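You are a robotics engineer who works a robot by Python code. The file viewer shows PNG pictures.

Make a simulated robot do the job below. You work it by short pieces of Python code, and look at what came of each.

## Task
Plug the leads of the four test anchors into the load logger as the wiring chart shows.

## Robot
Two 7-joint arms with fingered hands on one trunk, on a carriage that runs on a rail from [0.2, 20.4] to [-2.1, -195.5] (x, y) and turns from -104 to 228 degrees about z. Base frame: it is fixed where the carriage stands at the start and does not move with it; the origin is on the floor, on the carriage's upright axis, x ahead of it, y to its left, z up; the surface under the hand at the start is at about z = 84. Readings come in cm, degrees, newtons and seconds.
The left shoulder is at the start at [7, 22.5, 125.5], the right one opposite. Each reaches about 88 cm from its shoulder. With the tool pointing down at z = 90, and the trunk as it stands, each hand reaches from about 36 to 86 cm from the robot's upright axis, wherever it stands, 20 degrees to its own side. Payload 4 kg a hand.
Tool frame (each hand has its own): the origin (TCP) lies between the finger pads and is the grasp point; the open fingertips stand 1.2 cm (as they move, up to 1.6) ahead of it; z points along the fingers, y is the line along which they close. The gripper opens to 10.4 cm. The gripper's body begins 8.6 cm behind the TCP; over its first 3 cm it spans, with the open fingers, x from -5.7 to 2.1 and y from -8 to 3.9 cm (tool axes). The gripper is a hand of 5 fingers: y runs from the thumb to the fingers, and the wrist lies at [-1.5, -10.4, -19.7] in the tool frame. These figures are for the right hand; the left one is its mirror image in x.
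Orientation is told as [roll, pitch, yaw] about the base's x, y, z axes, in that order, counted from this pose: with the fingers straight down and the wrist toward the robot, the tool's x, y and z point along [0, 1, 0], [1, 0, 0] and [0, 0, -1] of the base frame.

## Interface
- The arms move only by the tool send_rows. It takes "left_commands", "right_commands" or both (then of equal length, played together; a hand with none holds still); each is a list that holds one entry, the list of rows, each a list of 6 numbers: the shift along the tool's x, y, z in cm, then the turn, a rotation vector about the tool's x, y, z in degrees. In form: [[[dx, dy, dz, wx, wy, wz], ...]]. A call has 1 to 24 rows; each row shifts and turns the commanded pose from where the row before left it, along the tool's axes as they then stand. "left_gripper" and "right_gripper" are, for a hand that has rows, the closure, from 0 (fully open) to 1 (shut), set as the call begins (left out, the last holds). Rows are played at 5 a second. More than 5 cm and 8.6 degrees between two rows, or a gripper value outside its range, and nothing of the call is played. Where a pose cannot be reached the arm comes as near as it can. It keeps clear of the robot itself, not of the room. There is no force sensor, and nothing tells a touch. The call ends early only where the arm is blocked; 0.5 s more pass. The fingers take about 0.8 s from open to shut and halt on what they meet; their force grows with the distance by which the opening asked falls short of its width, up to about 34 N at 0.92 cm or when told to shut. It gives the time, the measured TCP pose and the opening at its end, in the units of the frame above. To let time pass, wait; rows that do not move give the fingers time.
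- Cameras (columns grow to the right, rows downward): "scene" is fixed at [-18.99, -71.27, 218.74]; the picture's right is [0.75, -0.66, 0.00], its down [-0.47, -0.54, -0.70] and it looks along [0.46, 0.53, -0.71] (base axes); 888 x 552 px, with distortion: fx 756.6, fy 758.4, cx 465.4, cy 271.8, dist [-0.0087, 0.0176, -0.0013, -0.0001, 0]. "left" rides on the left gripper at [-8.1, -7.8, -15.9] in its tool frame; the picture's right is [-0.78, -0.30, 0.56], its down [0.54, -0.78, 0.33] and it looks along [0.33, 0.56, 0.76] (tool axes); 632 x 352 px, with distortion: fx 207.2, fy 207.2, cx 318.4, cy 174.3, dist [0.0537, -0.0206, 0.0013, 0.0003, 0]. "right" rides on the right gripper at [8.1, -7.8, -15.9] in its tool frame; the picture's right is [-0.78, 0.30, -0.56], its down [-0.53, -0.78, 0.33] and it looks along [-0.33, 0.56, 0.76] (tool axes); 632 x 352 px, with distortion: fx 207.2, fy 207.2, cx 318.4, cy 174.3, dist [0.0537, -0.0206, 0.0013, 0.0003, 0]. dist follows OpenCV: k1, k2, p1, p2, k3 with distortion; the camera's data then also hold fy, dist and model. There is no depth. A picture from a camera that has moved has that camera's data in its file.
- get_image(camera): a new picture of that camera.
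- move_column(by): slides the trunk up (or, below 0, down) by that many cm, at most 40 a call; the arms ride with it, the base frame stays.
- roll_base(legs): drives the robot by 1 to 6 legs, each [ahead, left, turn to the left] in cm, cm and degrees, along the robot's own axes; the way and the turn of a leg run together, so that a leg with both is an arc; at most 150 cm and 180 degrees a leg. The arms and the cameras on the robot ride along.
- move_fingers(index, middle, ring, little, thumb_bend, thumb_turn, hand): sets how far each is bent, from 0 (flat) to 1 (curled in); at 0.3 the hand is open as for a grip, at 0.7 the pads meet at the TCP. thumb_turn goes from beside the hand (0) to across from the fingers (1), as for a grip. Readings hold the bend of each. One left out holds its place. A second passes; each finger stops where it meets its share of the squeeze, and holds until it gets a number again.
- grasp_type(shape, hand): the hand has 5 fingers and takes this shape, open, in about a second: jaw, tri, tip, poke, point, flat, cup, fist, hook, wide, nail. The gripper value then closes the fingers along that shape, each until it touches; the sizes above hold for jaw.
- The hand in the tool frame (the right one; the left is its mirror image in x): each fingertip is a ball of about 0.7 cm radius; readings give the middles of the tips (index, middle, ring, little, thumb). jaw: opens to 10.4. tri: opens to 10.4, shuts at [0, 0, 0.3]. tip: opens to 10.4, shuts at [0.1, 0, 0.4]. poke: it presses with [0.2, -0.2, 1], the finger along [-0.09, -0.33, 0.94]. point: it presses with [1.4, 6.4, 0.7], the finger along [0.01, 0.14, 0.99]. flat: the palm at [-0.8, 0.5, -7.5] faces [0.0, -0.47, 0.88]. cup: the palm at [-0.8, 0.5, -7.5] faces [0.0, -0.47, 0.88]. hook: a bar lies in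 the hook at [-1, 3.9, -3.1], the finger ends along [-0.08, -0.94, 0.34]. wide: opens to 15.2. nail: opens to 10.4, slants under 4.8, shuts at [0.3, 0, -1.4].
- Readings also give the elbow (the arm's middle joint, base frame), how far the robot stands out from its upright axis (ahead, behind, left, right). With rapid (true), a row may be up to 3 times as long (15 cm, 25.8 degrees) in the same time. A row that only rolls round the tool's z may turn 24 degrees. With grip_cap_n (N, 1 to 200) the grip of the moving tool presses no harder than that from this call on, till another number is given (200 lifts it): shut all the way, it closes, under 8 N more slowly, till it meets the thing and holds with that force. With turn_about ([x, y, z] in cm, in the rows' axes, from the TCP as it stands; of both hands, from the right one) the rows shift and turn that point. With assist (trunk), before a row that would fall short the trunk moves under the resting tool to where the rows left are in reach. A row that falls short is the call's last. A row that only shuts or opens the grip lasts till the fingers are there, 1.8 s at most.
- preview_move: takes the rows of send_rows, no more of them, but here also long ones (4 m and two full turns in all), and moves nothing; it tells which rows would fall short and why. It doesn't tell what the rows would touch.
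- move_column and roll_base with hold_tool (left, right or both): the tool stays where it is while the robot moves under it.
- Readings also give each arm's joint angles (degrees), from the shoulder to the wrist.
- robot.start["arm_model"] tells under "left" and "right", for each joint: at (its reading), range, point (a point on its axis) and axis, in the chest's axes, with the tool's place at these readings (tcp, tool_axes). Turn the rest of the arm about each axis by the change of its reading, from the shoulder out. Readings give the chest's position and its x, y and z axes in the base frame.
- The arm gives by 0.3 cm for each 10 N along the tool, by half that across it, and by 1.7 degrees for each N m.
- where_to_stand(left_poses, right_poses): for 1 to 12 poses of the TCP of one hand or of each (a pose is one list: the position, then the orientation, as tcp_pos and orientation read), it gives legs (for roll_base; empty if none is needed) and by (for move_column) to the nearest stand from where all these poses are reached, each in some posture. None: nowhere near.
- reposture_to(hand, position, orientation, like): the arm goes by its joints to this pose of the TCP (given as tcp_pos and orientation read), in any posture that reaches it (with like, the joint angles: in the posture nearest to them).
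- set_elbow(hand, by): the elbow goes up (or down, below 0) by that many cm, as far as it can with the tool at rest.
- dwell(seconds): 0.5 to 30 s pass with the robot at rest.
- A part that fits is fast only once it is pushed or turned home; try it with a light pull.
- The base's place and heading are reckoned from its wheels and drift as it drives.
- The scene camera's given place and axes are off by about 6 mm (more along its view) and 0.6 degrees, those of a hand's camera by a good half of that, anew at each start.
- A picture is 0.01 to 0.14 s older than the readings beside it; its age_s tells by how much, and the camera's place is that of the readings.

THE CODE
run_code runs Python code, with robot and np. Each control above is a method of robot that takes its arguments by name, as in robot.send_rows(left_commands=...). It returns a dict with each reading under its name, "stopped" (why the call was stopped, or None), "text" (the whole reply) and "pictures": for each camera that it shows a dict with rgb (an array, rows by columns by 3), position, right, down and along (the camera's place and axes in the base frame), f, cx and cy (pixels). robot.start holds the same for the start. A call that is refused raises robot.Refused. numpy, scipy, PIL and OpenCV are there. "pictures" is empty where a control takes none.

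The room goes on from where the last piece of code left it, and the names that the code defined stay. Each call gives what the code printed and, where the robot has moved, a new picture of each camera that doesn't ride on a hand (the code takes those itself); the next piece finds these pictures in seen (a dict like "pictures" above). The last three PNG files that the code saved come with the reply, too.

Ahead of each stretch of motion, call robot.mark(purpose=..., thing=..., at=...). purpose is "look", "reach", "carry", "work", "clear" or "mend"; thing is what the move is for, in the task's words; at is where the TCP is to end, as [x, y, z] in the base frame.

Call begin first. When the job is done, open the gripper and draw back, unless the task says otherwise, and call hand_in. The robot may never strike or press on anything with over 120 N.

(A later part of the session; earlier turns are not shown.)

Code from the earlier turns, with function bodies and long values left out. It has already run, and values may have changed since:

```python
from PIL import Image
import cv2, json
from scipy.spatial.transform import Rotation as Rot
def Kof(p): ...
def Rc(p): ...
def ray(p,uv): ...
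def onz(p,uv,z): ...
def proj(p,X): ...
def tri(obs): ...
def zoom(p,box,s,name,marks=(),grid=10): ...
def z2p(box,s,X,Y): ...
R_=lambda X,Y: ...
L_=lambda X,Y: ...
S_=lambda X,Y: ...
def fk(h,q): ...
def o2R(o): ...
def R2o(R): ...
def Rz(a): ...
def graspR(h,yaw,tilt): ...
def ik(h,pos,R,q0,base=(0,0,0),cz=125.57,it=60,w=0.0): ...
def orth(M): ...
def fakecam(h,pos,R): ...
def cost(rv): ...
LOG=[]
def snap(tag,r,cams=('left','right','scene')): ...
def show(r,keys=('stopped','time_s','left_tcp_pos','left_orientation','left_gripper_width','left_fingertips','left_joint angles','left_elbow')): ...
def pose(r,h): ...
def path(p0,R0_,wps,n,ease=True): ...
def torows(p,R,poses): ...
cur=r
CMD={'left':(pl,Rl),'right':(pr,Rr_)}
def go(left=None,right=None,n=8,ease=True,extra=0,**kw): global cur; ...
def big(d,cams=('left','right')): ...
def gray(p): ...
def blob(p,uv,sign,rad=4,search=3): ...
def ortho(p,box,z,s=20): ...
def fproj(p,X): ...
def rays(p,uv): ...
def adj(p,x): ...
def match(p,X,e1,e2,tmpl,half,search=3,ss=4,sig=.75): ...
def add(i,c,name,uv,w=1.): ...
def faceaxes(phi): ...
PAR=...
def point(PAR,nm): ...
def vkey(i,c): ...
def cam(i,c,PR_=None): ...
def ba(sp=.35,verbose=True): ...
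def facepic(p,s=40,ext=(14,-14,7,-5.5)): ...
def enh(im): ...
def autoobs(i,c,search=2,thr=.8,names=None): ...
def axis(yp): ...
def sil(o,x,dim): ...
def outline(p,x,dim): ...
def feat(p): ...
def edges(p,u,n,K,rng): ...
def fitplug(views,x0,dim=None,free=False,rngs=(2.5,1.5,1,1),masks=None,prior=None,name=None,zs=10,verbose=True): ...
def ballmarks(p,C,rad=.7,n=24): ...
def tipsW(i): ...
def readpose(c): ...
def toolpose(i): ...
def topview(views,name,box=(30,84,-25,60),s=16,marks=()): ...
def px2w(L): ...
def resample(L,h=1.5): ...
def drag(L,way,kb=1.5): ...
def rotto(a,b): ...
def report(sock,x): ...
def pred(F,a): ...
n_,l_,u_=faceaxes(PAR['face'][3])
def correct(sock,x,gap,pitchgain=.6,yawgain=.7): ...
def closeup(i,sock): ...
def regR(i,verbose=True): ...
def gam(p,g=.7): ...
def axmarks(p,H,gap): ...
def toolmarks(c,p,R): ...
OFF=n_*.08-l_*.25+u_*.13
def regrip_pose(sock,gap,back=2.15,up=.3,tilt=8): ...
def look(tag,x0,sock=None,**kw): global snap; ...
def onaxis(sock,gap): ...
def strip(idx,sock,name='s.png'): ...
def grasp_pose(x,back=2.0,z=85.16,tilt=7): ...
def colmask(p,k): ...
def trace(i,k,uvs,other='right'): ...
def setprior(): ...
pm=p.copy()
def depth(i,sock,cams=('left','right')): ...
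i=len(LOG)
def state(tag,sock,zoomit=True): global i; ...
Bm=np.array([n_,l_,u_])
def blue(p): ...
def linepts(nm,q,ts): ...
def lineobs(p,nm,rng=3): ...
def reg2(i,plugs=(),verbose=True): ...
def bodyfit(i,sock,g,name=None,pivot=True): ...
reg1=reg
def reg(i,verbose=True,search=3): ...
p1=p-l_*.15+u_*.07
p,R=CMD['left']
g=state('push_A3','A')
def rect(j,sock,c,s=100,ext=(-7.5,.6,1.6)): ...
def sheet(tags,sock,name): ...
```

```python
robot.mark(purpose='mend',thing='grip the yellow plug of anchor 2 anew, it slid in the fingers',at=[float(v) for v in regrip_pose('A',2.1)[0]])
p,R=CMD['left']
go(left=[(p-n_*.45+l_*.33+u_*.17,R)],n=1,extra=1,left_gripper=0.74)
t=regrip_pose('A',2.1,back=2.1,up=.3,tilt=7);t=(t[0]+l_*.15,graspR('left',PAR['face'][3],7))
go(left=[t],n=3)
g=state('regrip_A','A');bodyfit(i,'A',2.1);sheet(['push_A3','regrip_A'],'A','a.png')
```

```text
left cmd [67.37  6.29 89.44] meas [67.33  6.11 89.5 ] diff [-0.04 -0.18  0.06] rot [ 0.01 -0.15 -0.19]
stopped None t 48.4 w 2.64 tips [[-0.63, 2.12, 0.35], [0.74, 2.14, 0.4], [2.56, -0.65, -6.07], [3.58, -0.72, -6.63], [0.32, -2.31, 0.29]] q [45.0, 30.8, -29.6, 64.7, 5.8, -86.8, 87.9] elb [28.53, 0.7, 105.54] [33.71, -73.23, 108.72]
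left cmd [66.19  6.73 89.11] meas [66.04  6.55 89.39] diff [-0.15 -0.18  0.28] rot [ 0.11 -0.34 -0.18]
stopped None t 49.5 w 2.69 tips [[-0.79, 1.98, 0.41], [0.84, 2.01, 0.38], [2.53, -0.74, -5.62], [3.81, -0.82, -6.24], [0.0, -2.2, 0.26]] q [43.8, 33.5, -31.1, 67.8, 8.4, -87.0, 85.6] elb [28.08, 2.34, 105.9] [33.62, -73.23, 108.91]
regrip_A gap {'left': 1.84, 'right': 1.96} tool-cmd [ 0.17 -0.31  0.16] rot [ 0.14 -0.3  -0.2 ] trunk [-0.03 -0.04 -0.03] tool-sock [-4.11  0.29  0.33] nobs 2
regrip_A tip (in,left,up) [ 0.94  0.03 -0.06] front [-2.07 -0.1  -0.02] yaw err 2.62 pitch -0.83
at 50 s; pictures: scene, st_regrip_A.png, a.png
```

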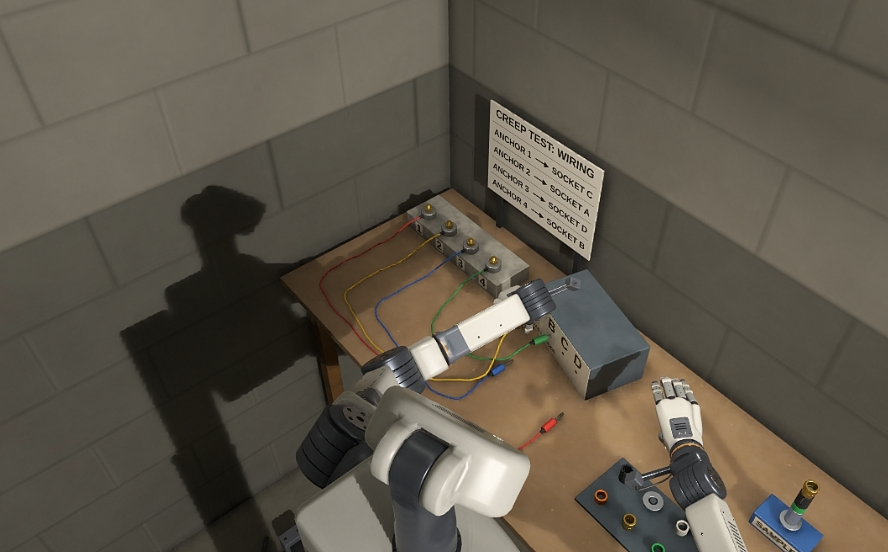

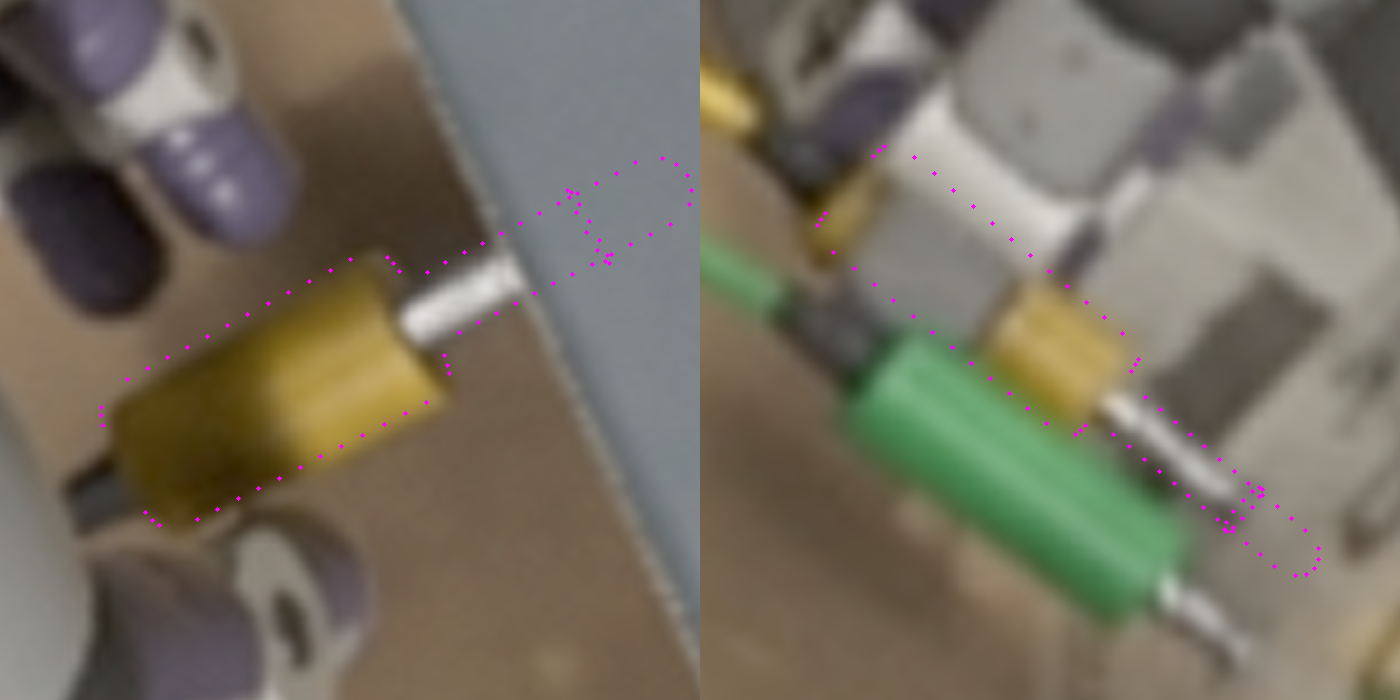

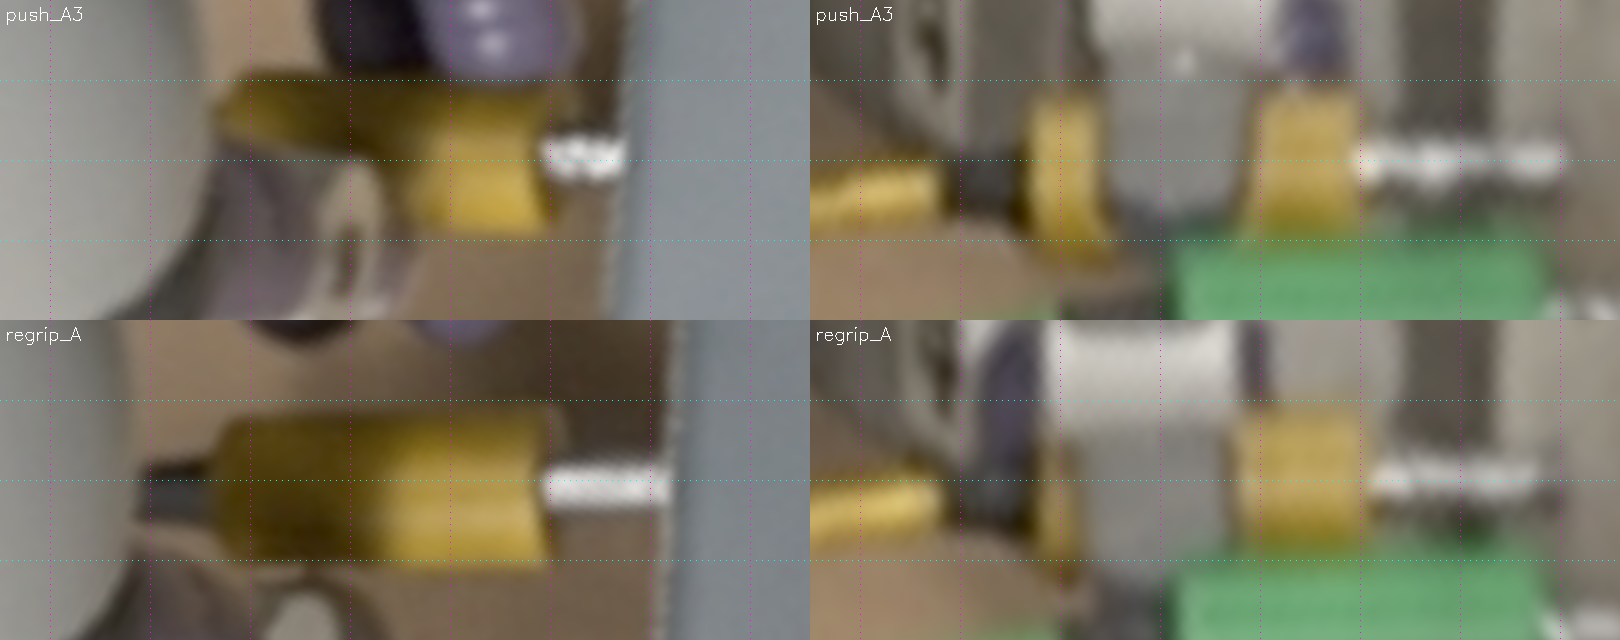

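```python
robot.mark(purpose='work',thing='press yellow plug of anchor 2 home in socket A',at=[float(v) for v in regrip_pose('A',0)[0]])
p,R=CMD['left']
go(left=[(p+l_*.06,R)],n=1,extra=2,left_gripper=1.0,grip_cap_n=34)
g=state('regrip_A2','A');print(cur['left_bend']);sheet(['regrip_A','regrip_A2'],'A','a.png')
```

```text
left cmd [66.21  6.79 89.11] meas [66.04  6.67 89.17] diff [-0.17 -0.12  0.06] rot [ 0.04 -0.22  0.02]
stopped None t 51.2 w 0.3 tips [[-0.91, 0.73, 0.56], [0.87, 0.66, 0.41], [2.52, -0.75, -6.01], [3.61, -0.9, -6.6], [0.04, -1.73, 0.27]] q [43.8, 33.6, -31.0, 67.6, 8.4, -86.9, 85.5] elb [27.91, 2.28, 105.79] [33.62, -73.23, 108.91]
regrip_A2 gap {'left': 1.84, 'right': 2.04} tool-cmd [ 0.11 -0.21  0.17] rot [ 0.12 -0.31 -0.1 ] trunk [-0.02 -0.01 -0.03] tool-sock [-4.17  0.45  0.34] nobs 2
[0.68, 0.7, 0.98, 0.99, 0.63, 1.0]
at 51 s; pictures: scene, st_regrip_A2.png, a.png
```

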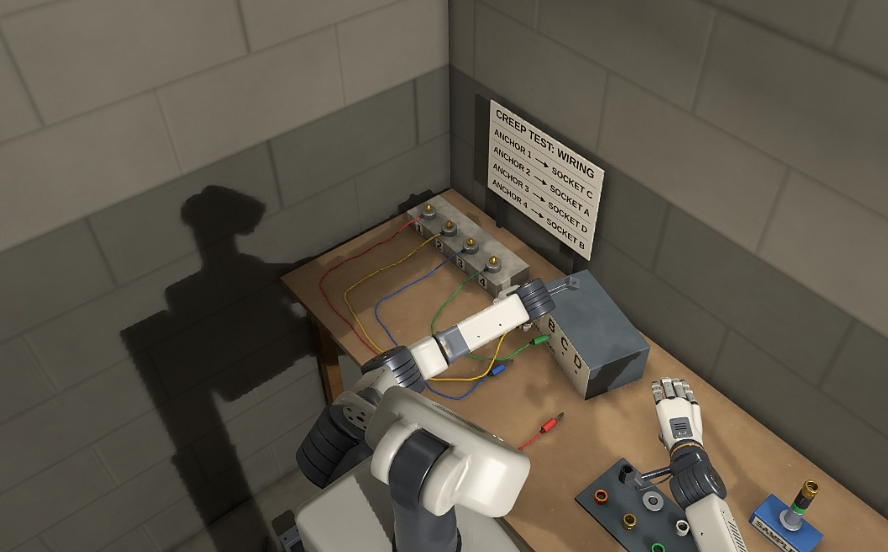

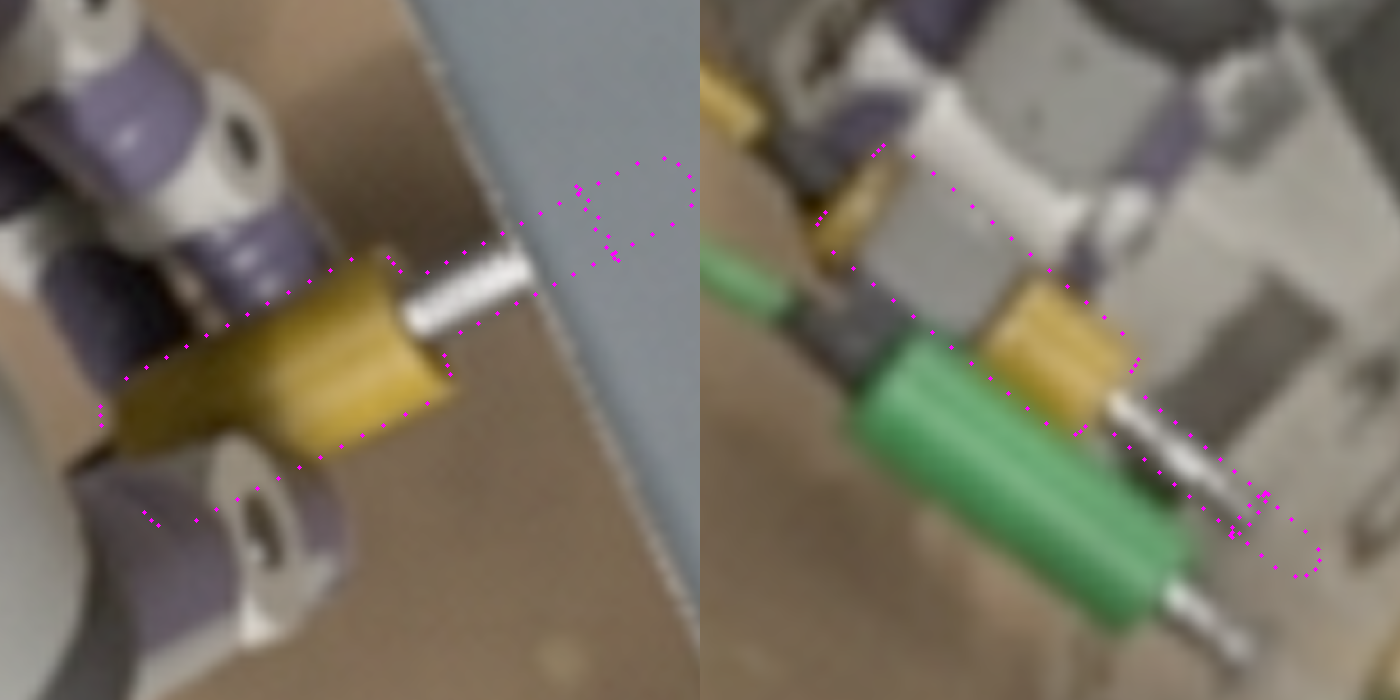

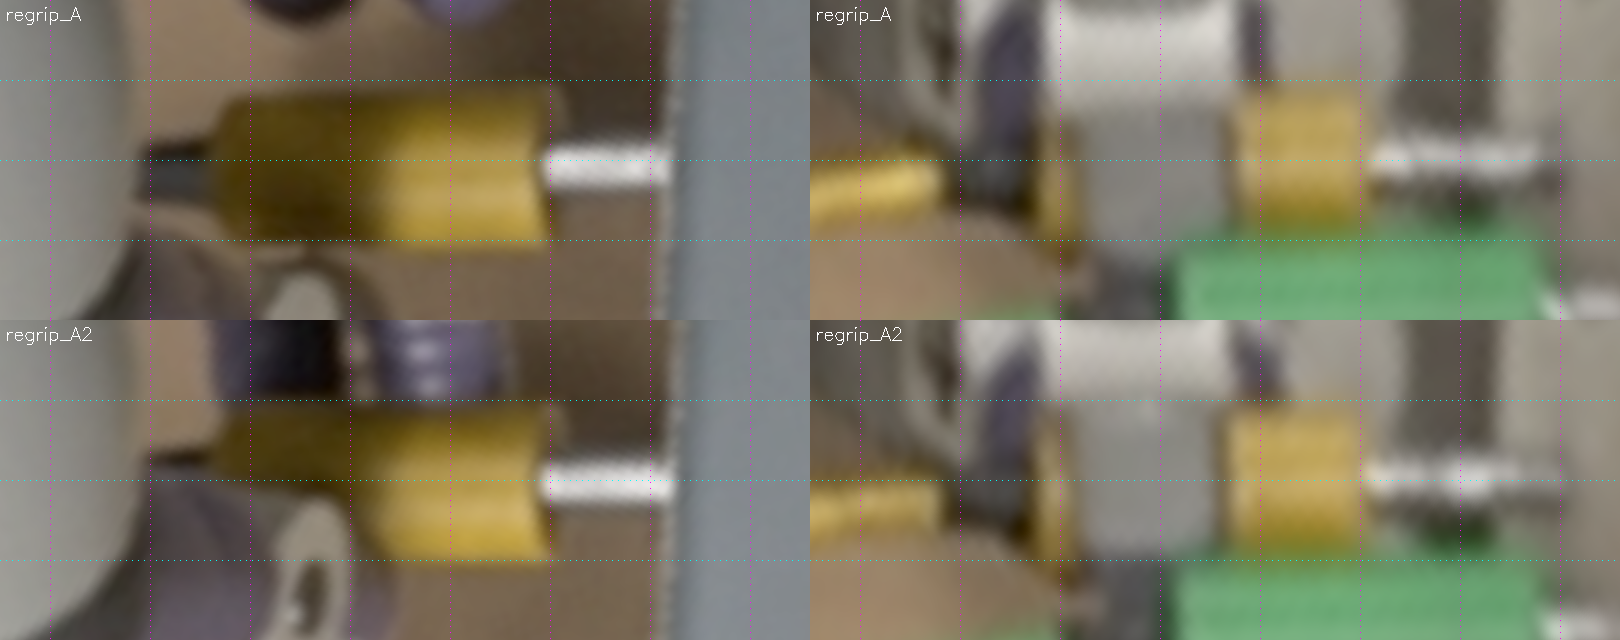

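```python
def about(pose_,piv,rotvec_deg,shift=0):
    Q=Rot.from_rotvec(np.radians(rotvec_deg)).as_matrix();return piv+Q@(pose_[0]-piv)+shift,Q@pose_[1]
piv=point(PAR,'A')+n_*.5-OFF
t0=about(CMD['left'],piv,l_*1.8,-l_*.04);print(Bm@(t0[0]-CMD['left'][0]))
go(left=[t0,(t0[0]+n_*.9-l_*.15-u_*.02,t0[1])],n=5)
g=state('push_A4','A');sheet(['regrip_A2','push_A4'],'A','a.png')
```

```text
[ 0.01 -0.04  0.15]
left cmd [67.03  6.36 89.24] meas [66.69  6.28 89.38] diff [-0.34 -0.08  0.14] rot [ 0.26 -0.18  0.02]
stopped None t 52.6 w 0.25 tips [[-0.74, 0.73, 0.5], [0.87, 0.66, 0.41], [2.45, -0.44, -6.46], [3.69, -0.62, -6.92], [0.13, -1.73, 0.29]] q [46.5, 31.7, -32.0, 63.7, 7.7, -87.6, 84.0] elb [28.99, 1.51, 106.23] [33.62, -73.23, 108.91]
push_A4 gap {'left': 1.34, 'right': 1.18} tool-cmd [-0.05 -0.21  0.31] rot [ 0.1  -0.09 -0.03] trunk [-0.04  0.02  0.  ] tool-sock [-3.42  0.26  0.6 ] nobs 1
at 53 s; pictures: scene, st_push_A4.png, a.png
```

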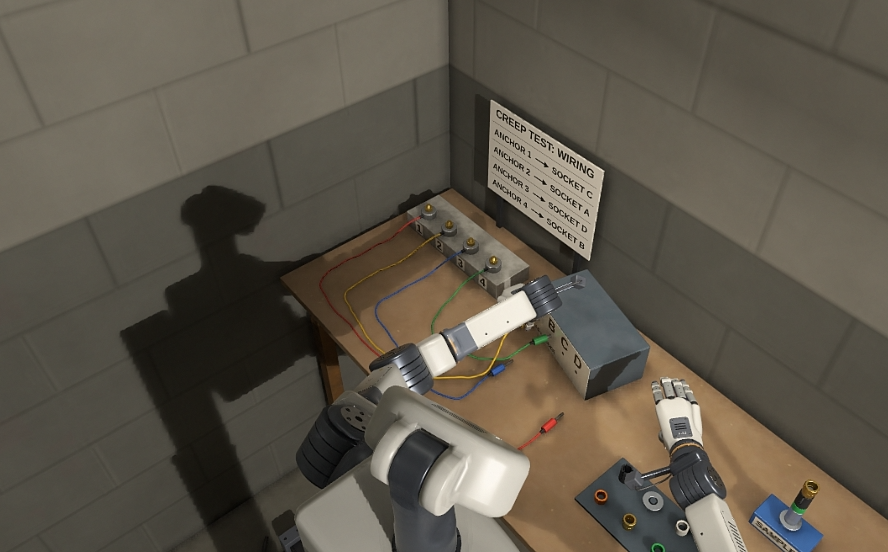

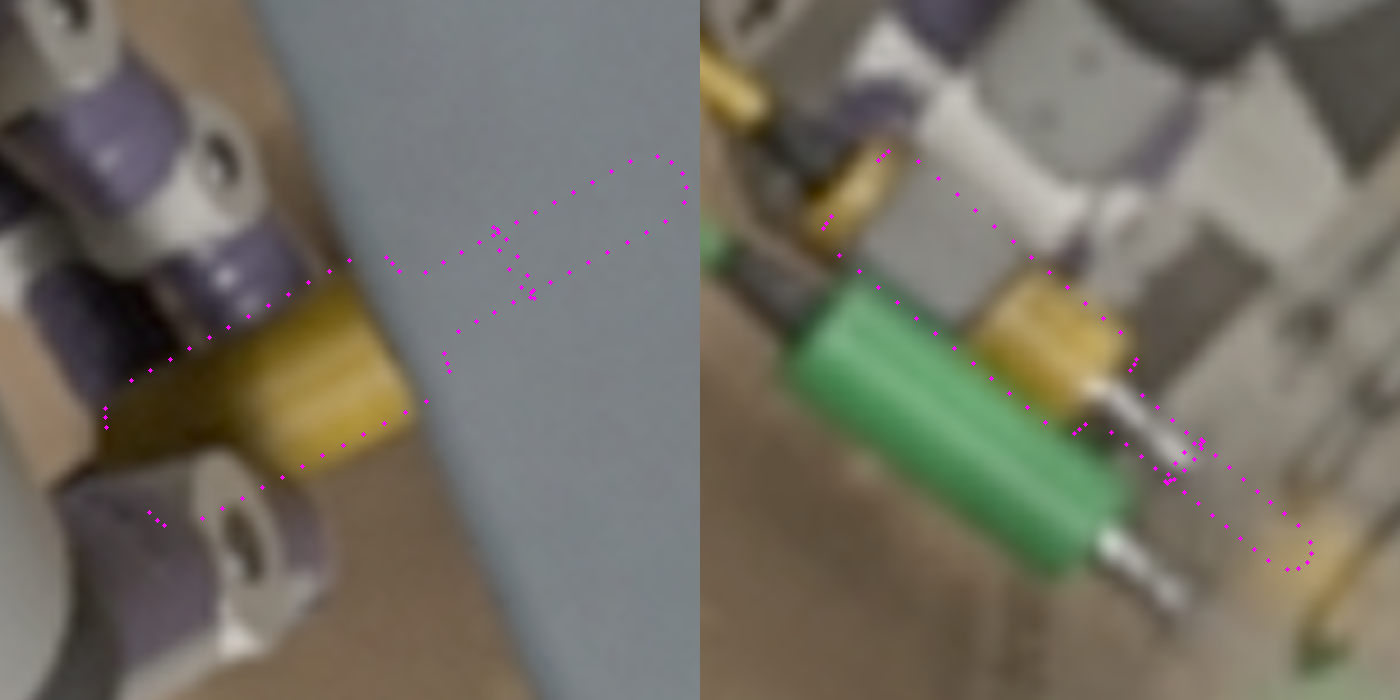

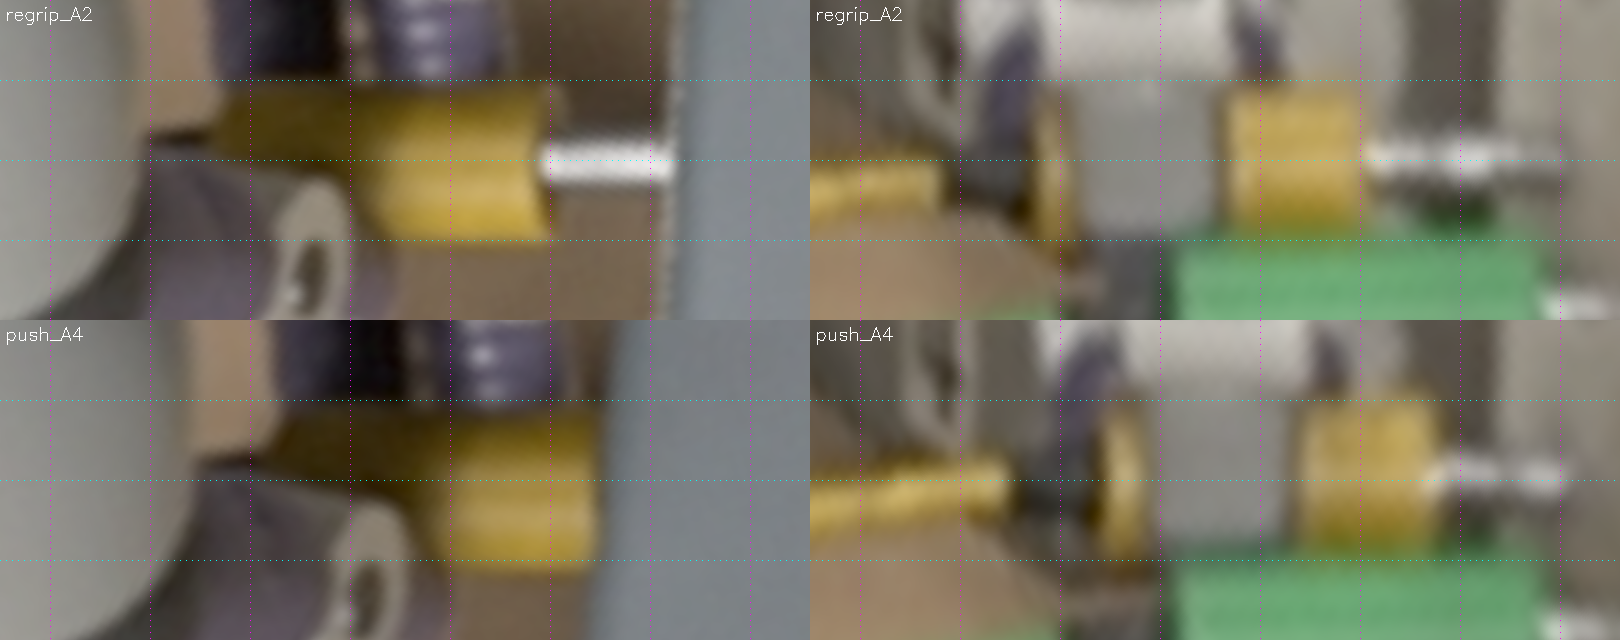

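```python
p,R=CMD['left']
go(left=[(p+n_*.65-u_*.03,R)],n=3)
g=state('push_A5','A');sheet(['push_A4','push_A5'],'A','a.png')
```

```text
left cmd [67.66  6.18 89.21] meas [67.04  6.38 89.37] diff [-0.62  0.2   0.16] rot [ 0.41 -0.01  0.22]
stopped None t 53.6 w 0.25 tips [[-0.71, 0.72, 0.37], [0.87, 0.66, 0.41], [2.45, -0.44, -6.46], [3.69, -0.62, -6.92], [0.13, -1.73, 0.29]] q [47.3, 31.0, -32.2, 61.9, 7.3, -87.1, 83.8] elb [29.51, 1.35, 106.38] [33.62, -73.23, 108.91]
push_A5 gap {'left': 1.54, 'right': 0.94} tool-cmd [-0.48  0.1   0.16] rot [0.25 0.1  0.09] trunk [-0.13 -0.01  0.07] tool-sock [-3.2   0.57  0.43] nobs 0
at 54 s; pictures: scene, st_push_A5.png, a.png
```

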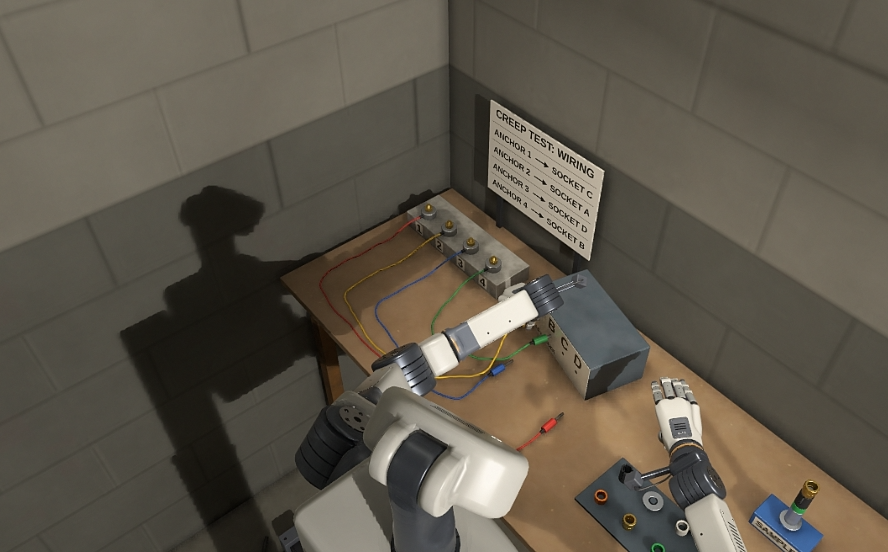

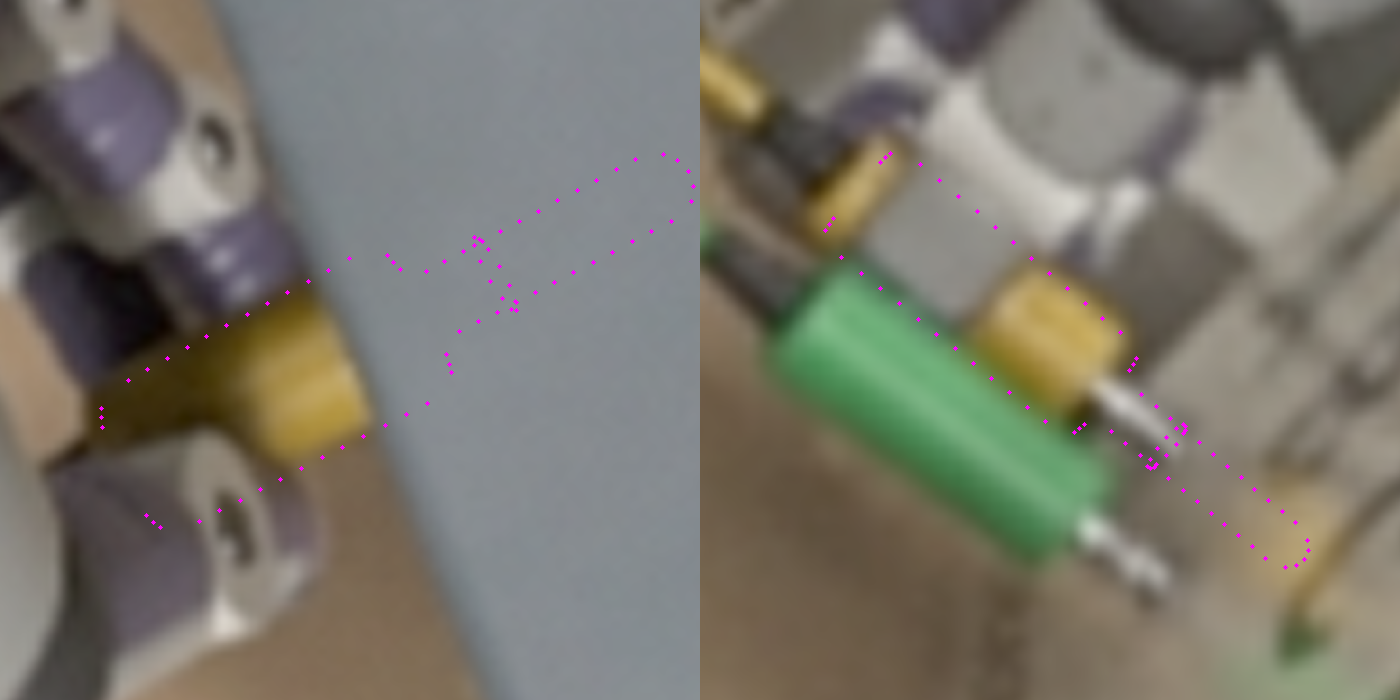

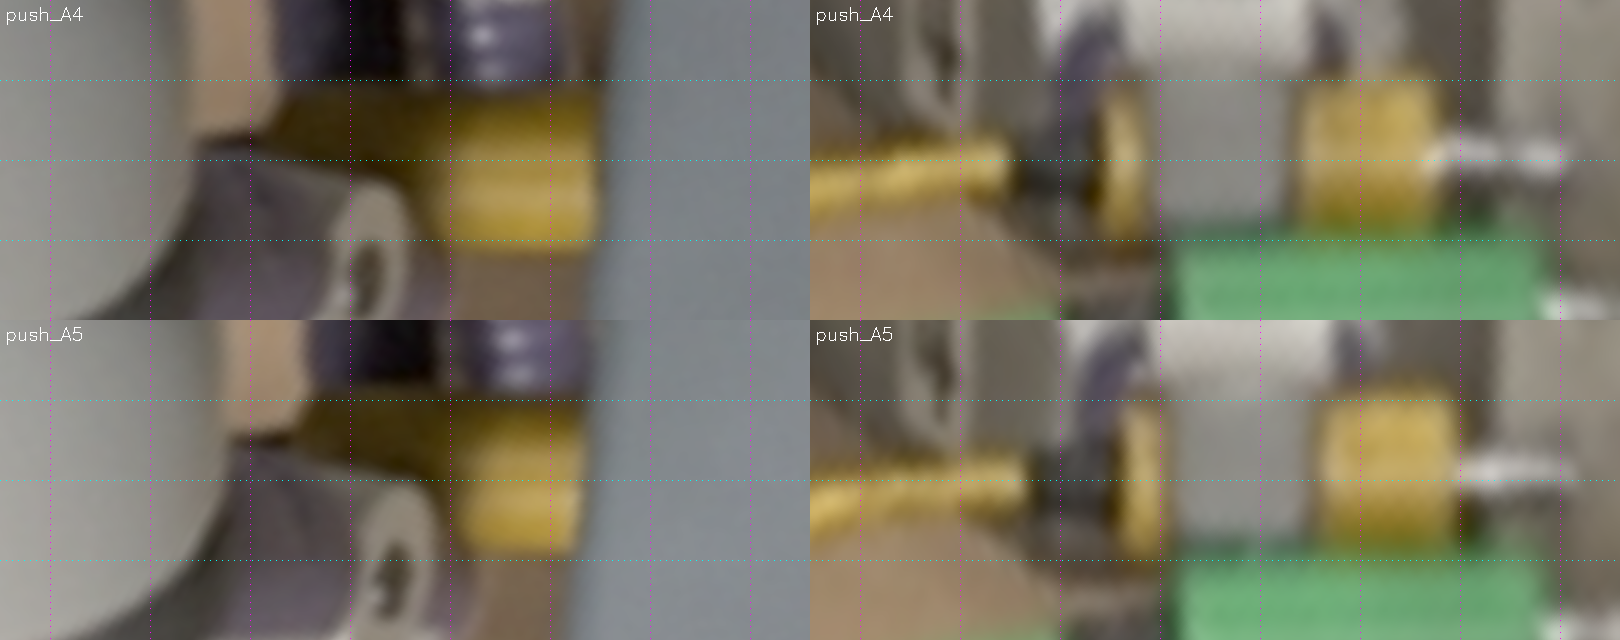

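```python
p,R=CMD['left'];p5=p.copy();c=(p+n_*.2-l_*.17-u_*.03,R);piv=point(PAR,'A')+n_*.9-OFF+n_*.8
W=[about(c,piv,1.9*(np.cos(a_)*l_+np.sin(a_)*u_)) for a_ in np.radians([0,90,180,270])]+[c]
go(left=W,n=9,ease=False)
g=state('rock_A','A');sheet(['push_A5','rock_A'],'A','a.png')
```

```text
left cmd [67.8   5.96 89.18] meas [67.32  6.15 89.4 ] diff [-0.48  0.19  0.22] rot [0.22 0.04 0.42]
stopped None t 55.7 w 0.24 tips [[-0.8, 0.67, 0.5], [0.87, 0.66, 0.41], [2.47, -0.4, -6.64], [3.69, -0.65, -7.1], [0.0, -1.75, 0.28]] q [47.7, 30.4, -32.2, 61.3, 6.9, -87.3, 83.9] elb [29.77, 0.4, 106.46] [33.62, -73.23, 108.91]
rock_A gap {'left': 1.72, 'right': 3.52} tool-cmd [-0.38  0.06  0.23] rot [0.19 0.24 0.18] trunk [-0.12  0.04  0.07] tool-sock [-2.9   0.36  0.47] nobs 0
at 56 s; pictures: scene, st_rock_A.png, a.png
```

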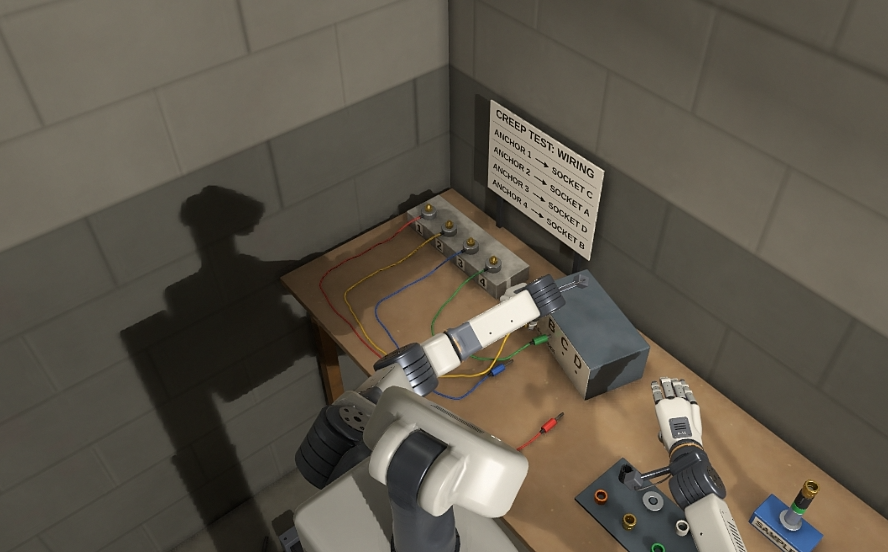

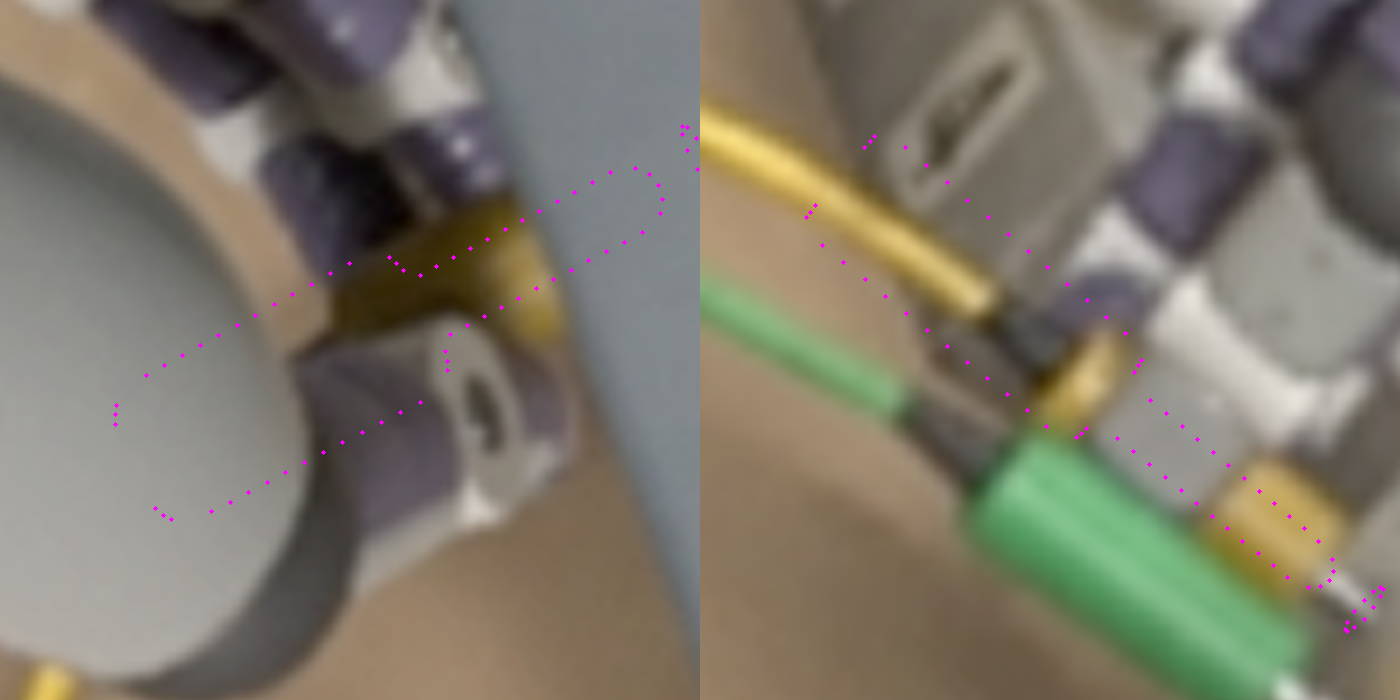

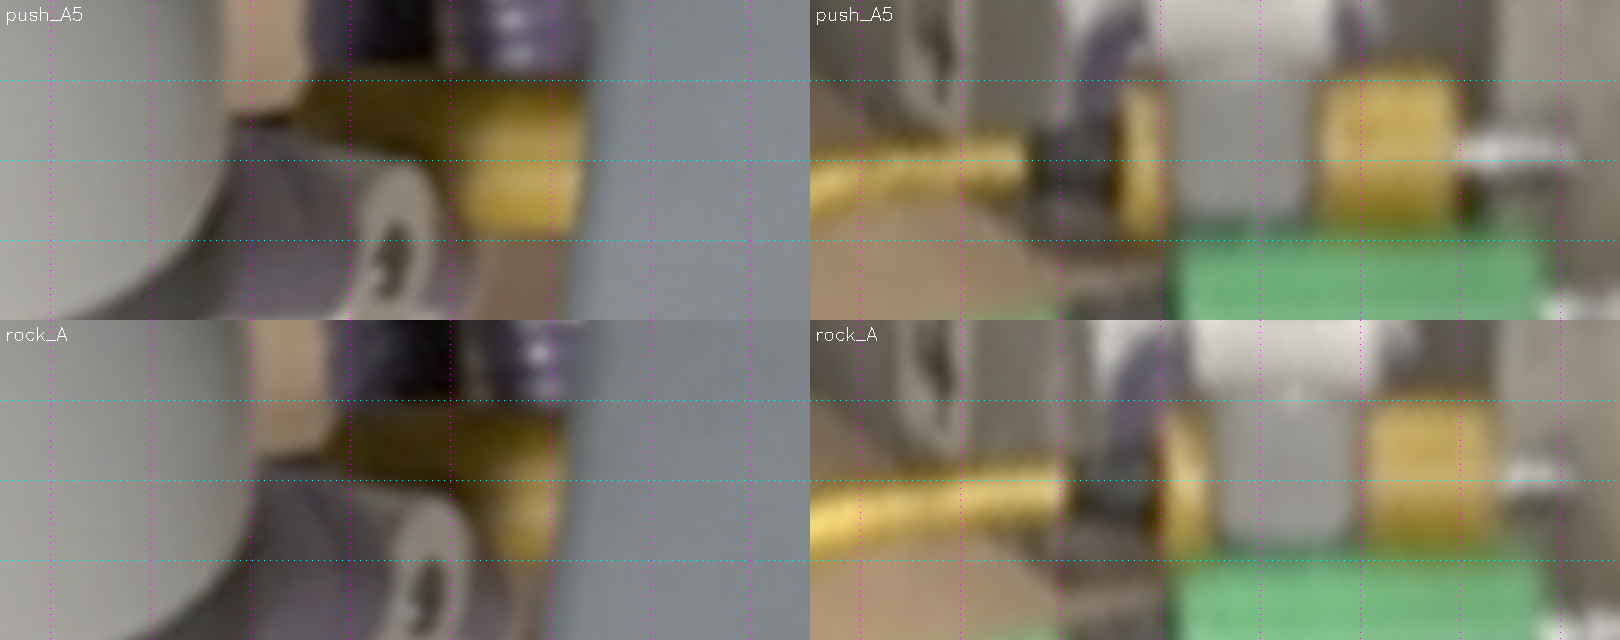

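```python
def rockpush(sock,adv,turns=1,amp=1.9,side=0.,up=0.,per=6):
    p,R=CMD['left'];W=[];N=turns*per
    for k in range(1,N+1):
        f=min(1,k/(N*.8));c=(p+f*(n_*adv+l_*side+u_*up),R);a_=2*np.pi*k/per
        W.append(about(c,c[0]+n_*4.4-u_*.4-l_*.4,amp*(np.cos(a_)*l_+np.sin(a_)*u_)))
    W.append((p+n_*adv+l_*side+u_*up,R))
    global cur
    cur=robot.send_rows(left_commands=[torows(p,R,W)]);CMD['left']=W[-1]
    print('stopped',cur['stopped'],'t',cur['time_s'],'w',cur['left_gripper_width'],cur['left_fingertips'])
rockpush('A',.9,turns=2)
g=state('rock_A2','A');sheet(['rock_A','rock_A2'],'A','a.png')
```

```text
stopped None t 58.5 w 0.24 [[-0.8, 0.67, 0.5], [0.89, 0.64, 0.3], [2.47, -0.4, -6.64], [3.69, -0.65, -7.1], [0.05, -1.68, 0.35]]
rock_A2 gap {'left': 2.12, 'right': 2.64} tool-cmd [-0.44  0.06  0.28] rot [0.21 0.2  0.16] trunk [-0.17  0.06  0.05] tool-sock [-2.06  0.36  0.52] nobs 1
at 58 s; pictures: scene, st_rock_A2.png, a.png
```

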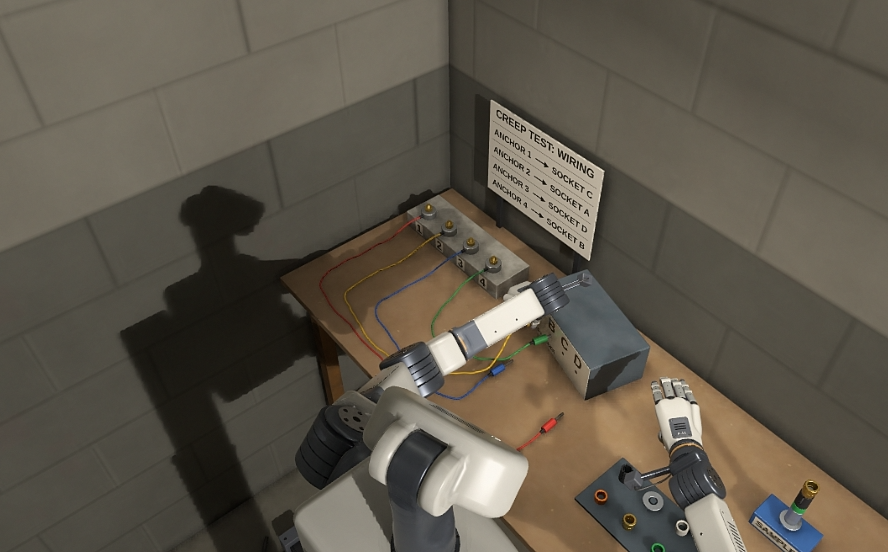

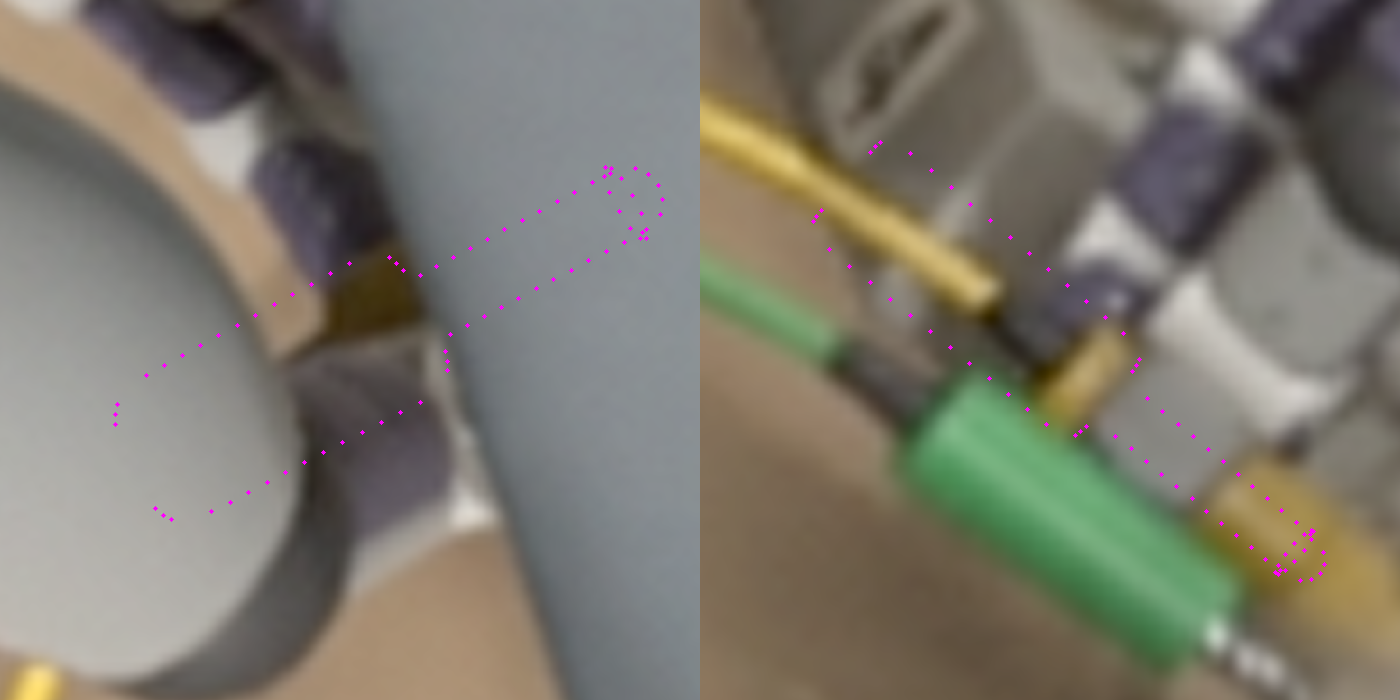

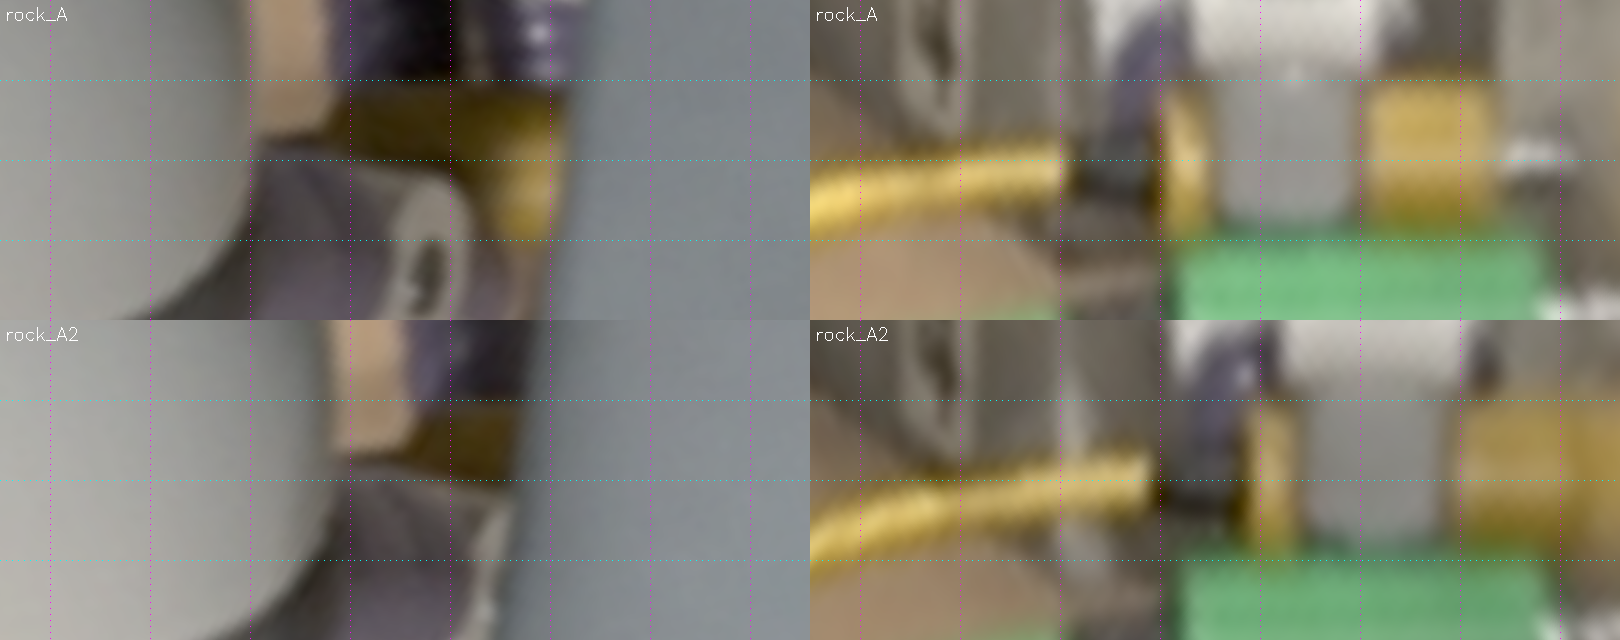

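```python
p,R=CMD['left']
go(left=[(p+n_*.35-l_*.08-u_*.04,R)],n=2)
g=state('press_A','A')
robot.mark(purpose='work',thing='light pull on yellow plug of anchor 2 to check it holds',at=[float(v) for v in p-n_*.8])
pn=p-n_*.52+l_*.2+u_*.07   # unloaded
go(left=[(pn-n_*.27,R)],n=3)
g=state('pull_A','A');sheet(['rock_A2','press_A','pull_A'],'A','a.png')
```

```text
left cmd [68.98  5.54 89.14] meas [68.23  5.95 89.34] diff [-0.75  0.41  0.2 ] rot [0.3  0.33 0.32]
stopped None t 59.0 w 0.26 tips [[-0.81, 0.76, 0.36], [0.99, 0.65, 0.36], [2.47, -0.4, -6.64], [3.69, -0.65, -7.1], [0.05, -1.68, 0.35]] q [49.4, 28.7, -32.2, 57.8, 6.0, -86.0, 83.1] elb [30.65, -0.46, 107.14] [33.62, -73.23, 108.91]
press_A gap {'left': 2.14, 'right': 2.64} tool-cmd [-0.73  0.15  0.31] rot [0.22 0.17 0.22] trunk [-0.18  0.04  0.1 ] tool-sock [-2.    0.37  0.5 ] nobs 1
left cmd [67.97  6.12 89.25] meas [68.04  6.01 89.4 ] diff [ 0.07 -0.11  0.15] rot [ 0.2  -0.37 -0.28]
stopped None t 59.9 w 0.26 tips [[-0.85, 0.69, 0.52], [0.84, 0.69, 0.43], [2.47, -0.4, -6.64], [3.69, -0.65, -7.1], [-0.03, -1.7, 0.35]] q [48.0, 29.9, -31.5, 60.7, 6.5, -86.4, 83.2] elb [30.08, 0.48, 106.81] [33.62, -73.23, 108.91]
pull_A gap {'left': 1.96, 'right': 2.72} tool-cmd [ 0.24 -0.15  0.19] rot [ 0.14 -0.35 -0.28] trunk [ 0.08 -0.01 -0.04] tool-sock [-2.16  0.35  0.5 ] nobs 1
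at 60 s; pictures: scene, st_press_A.png, st_pull_A.png, a.png
```

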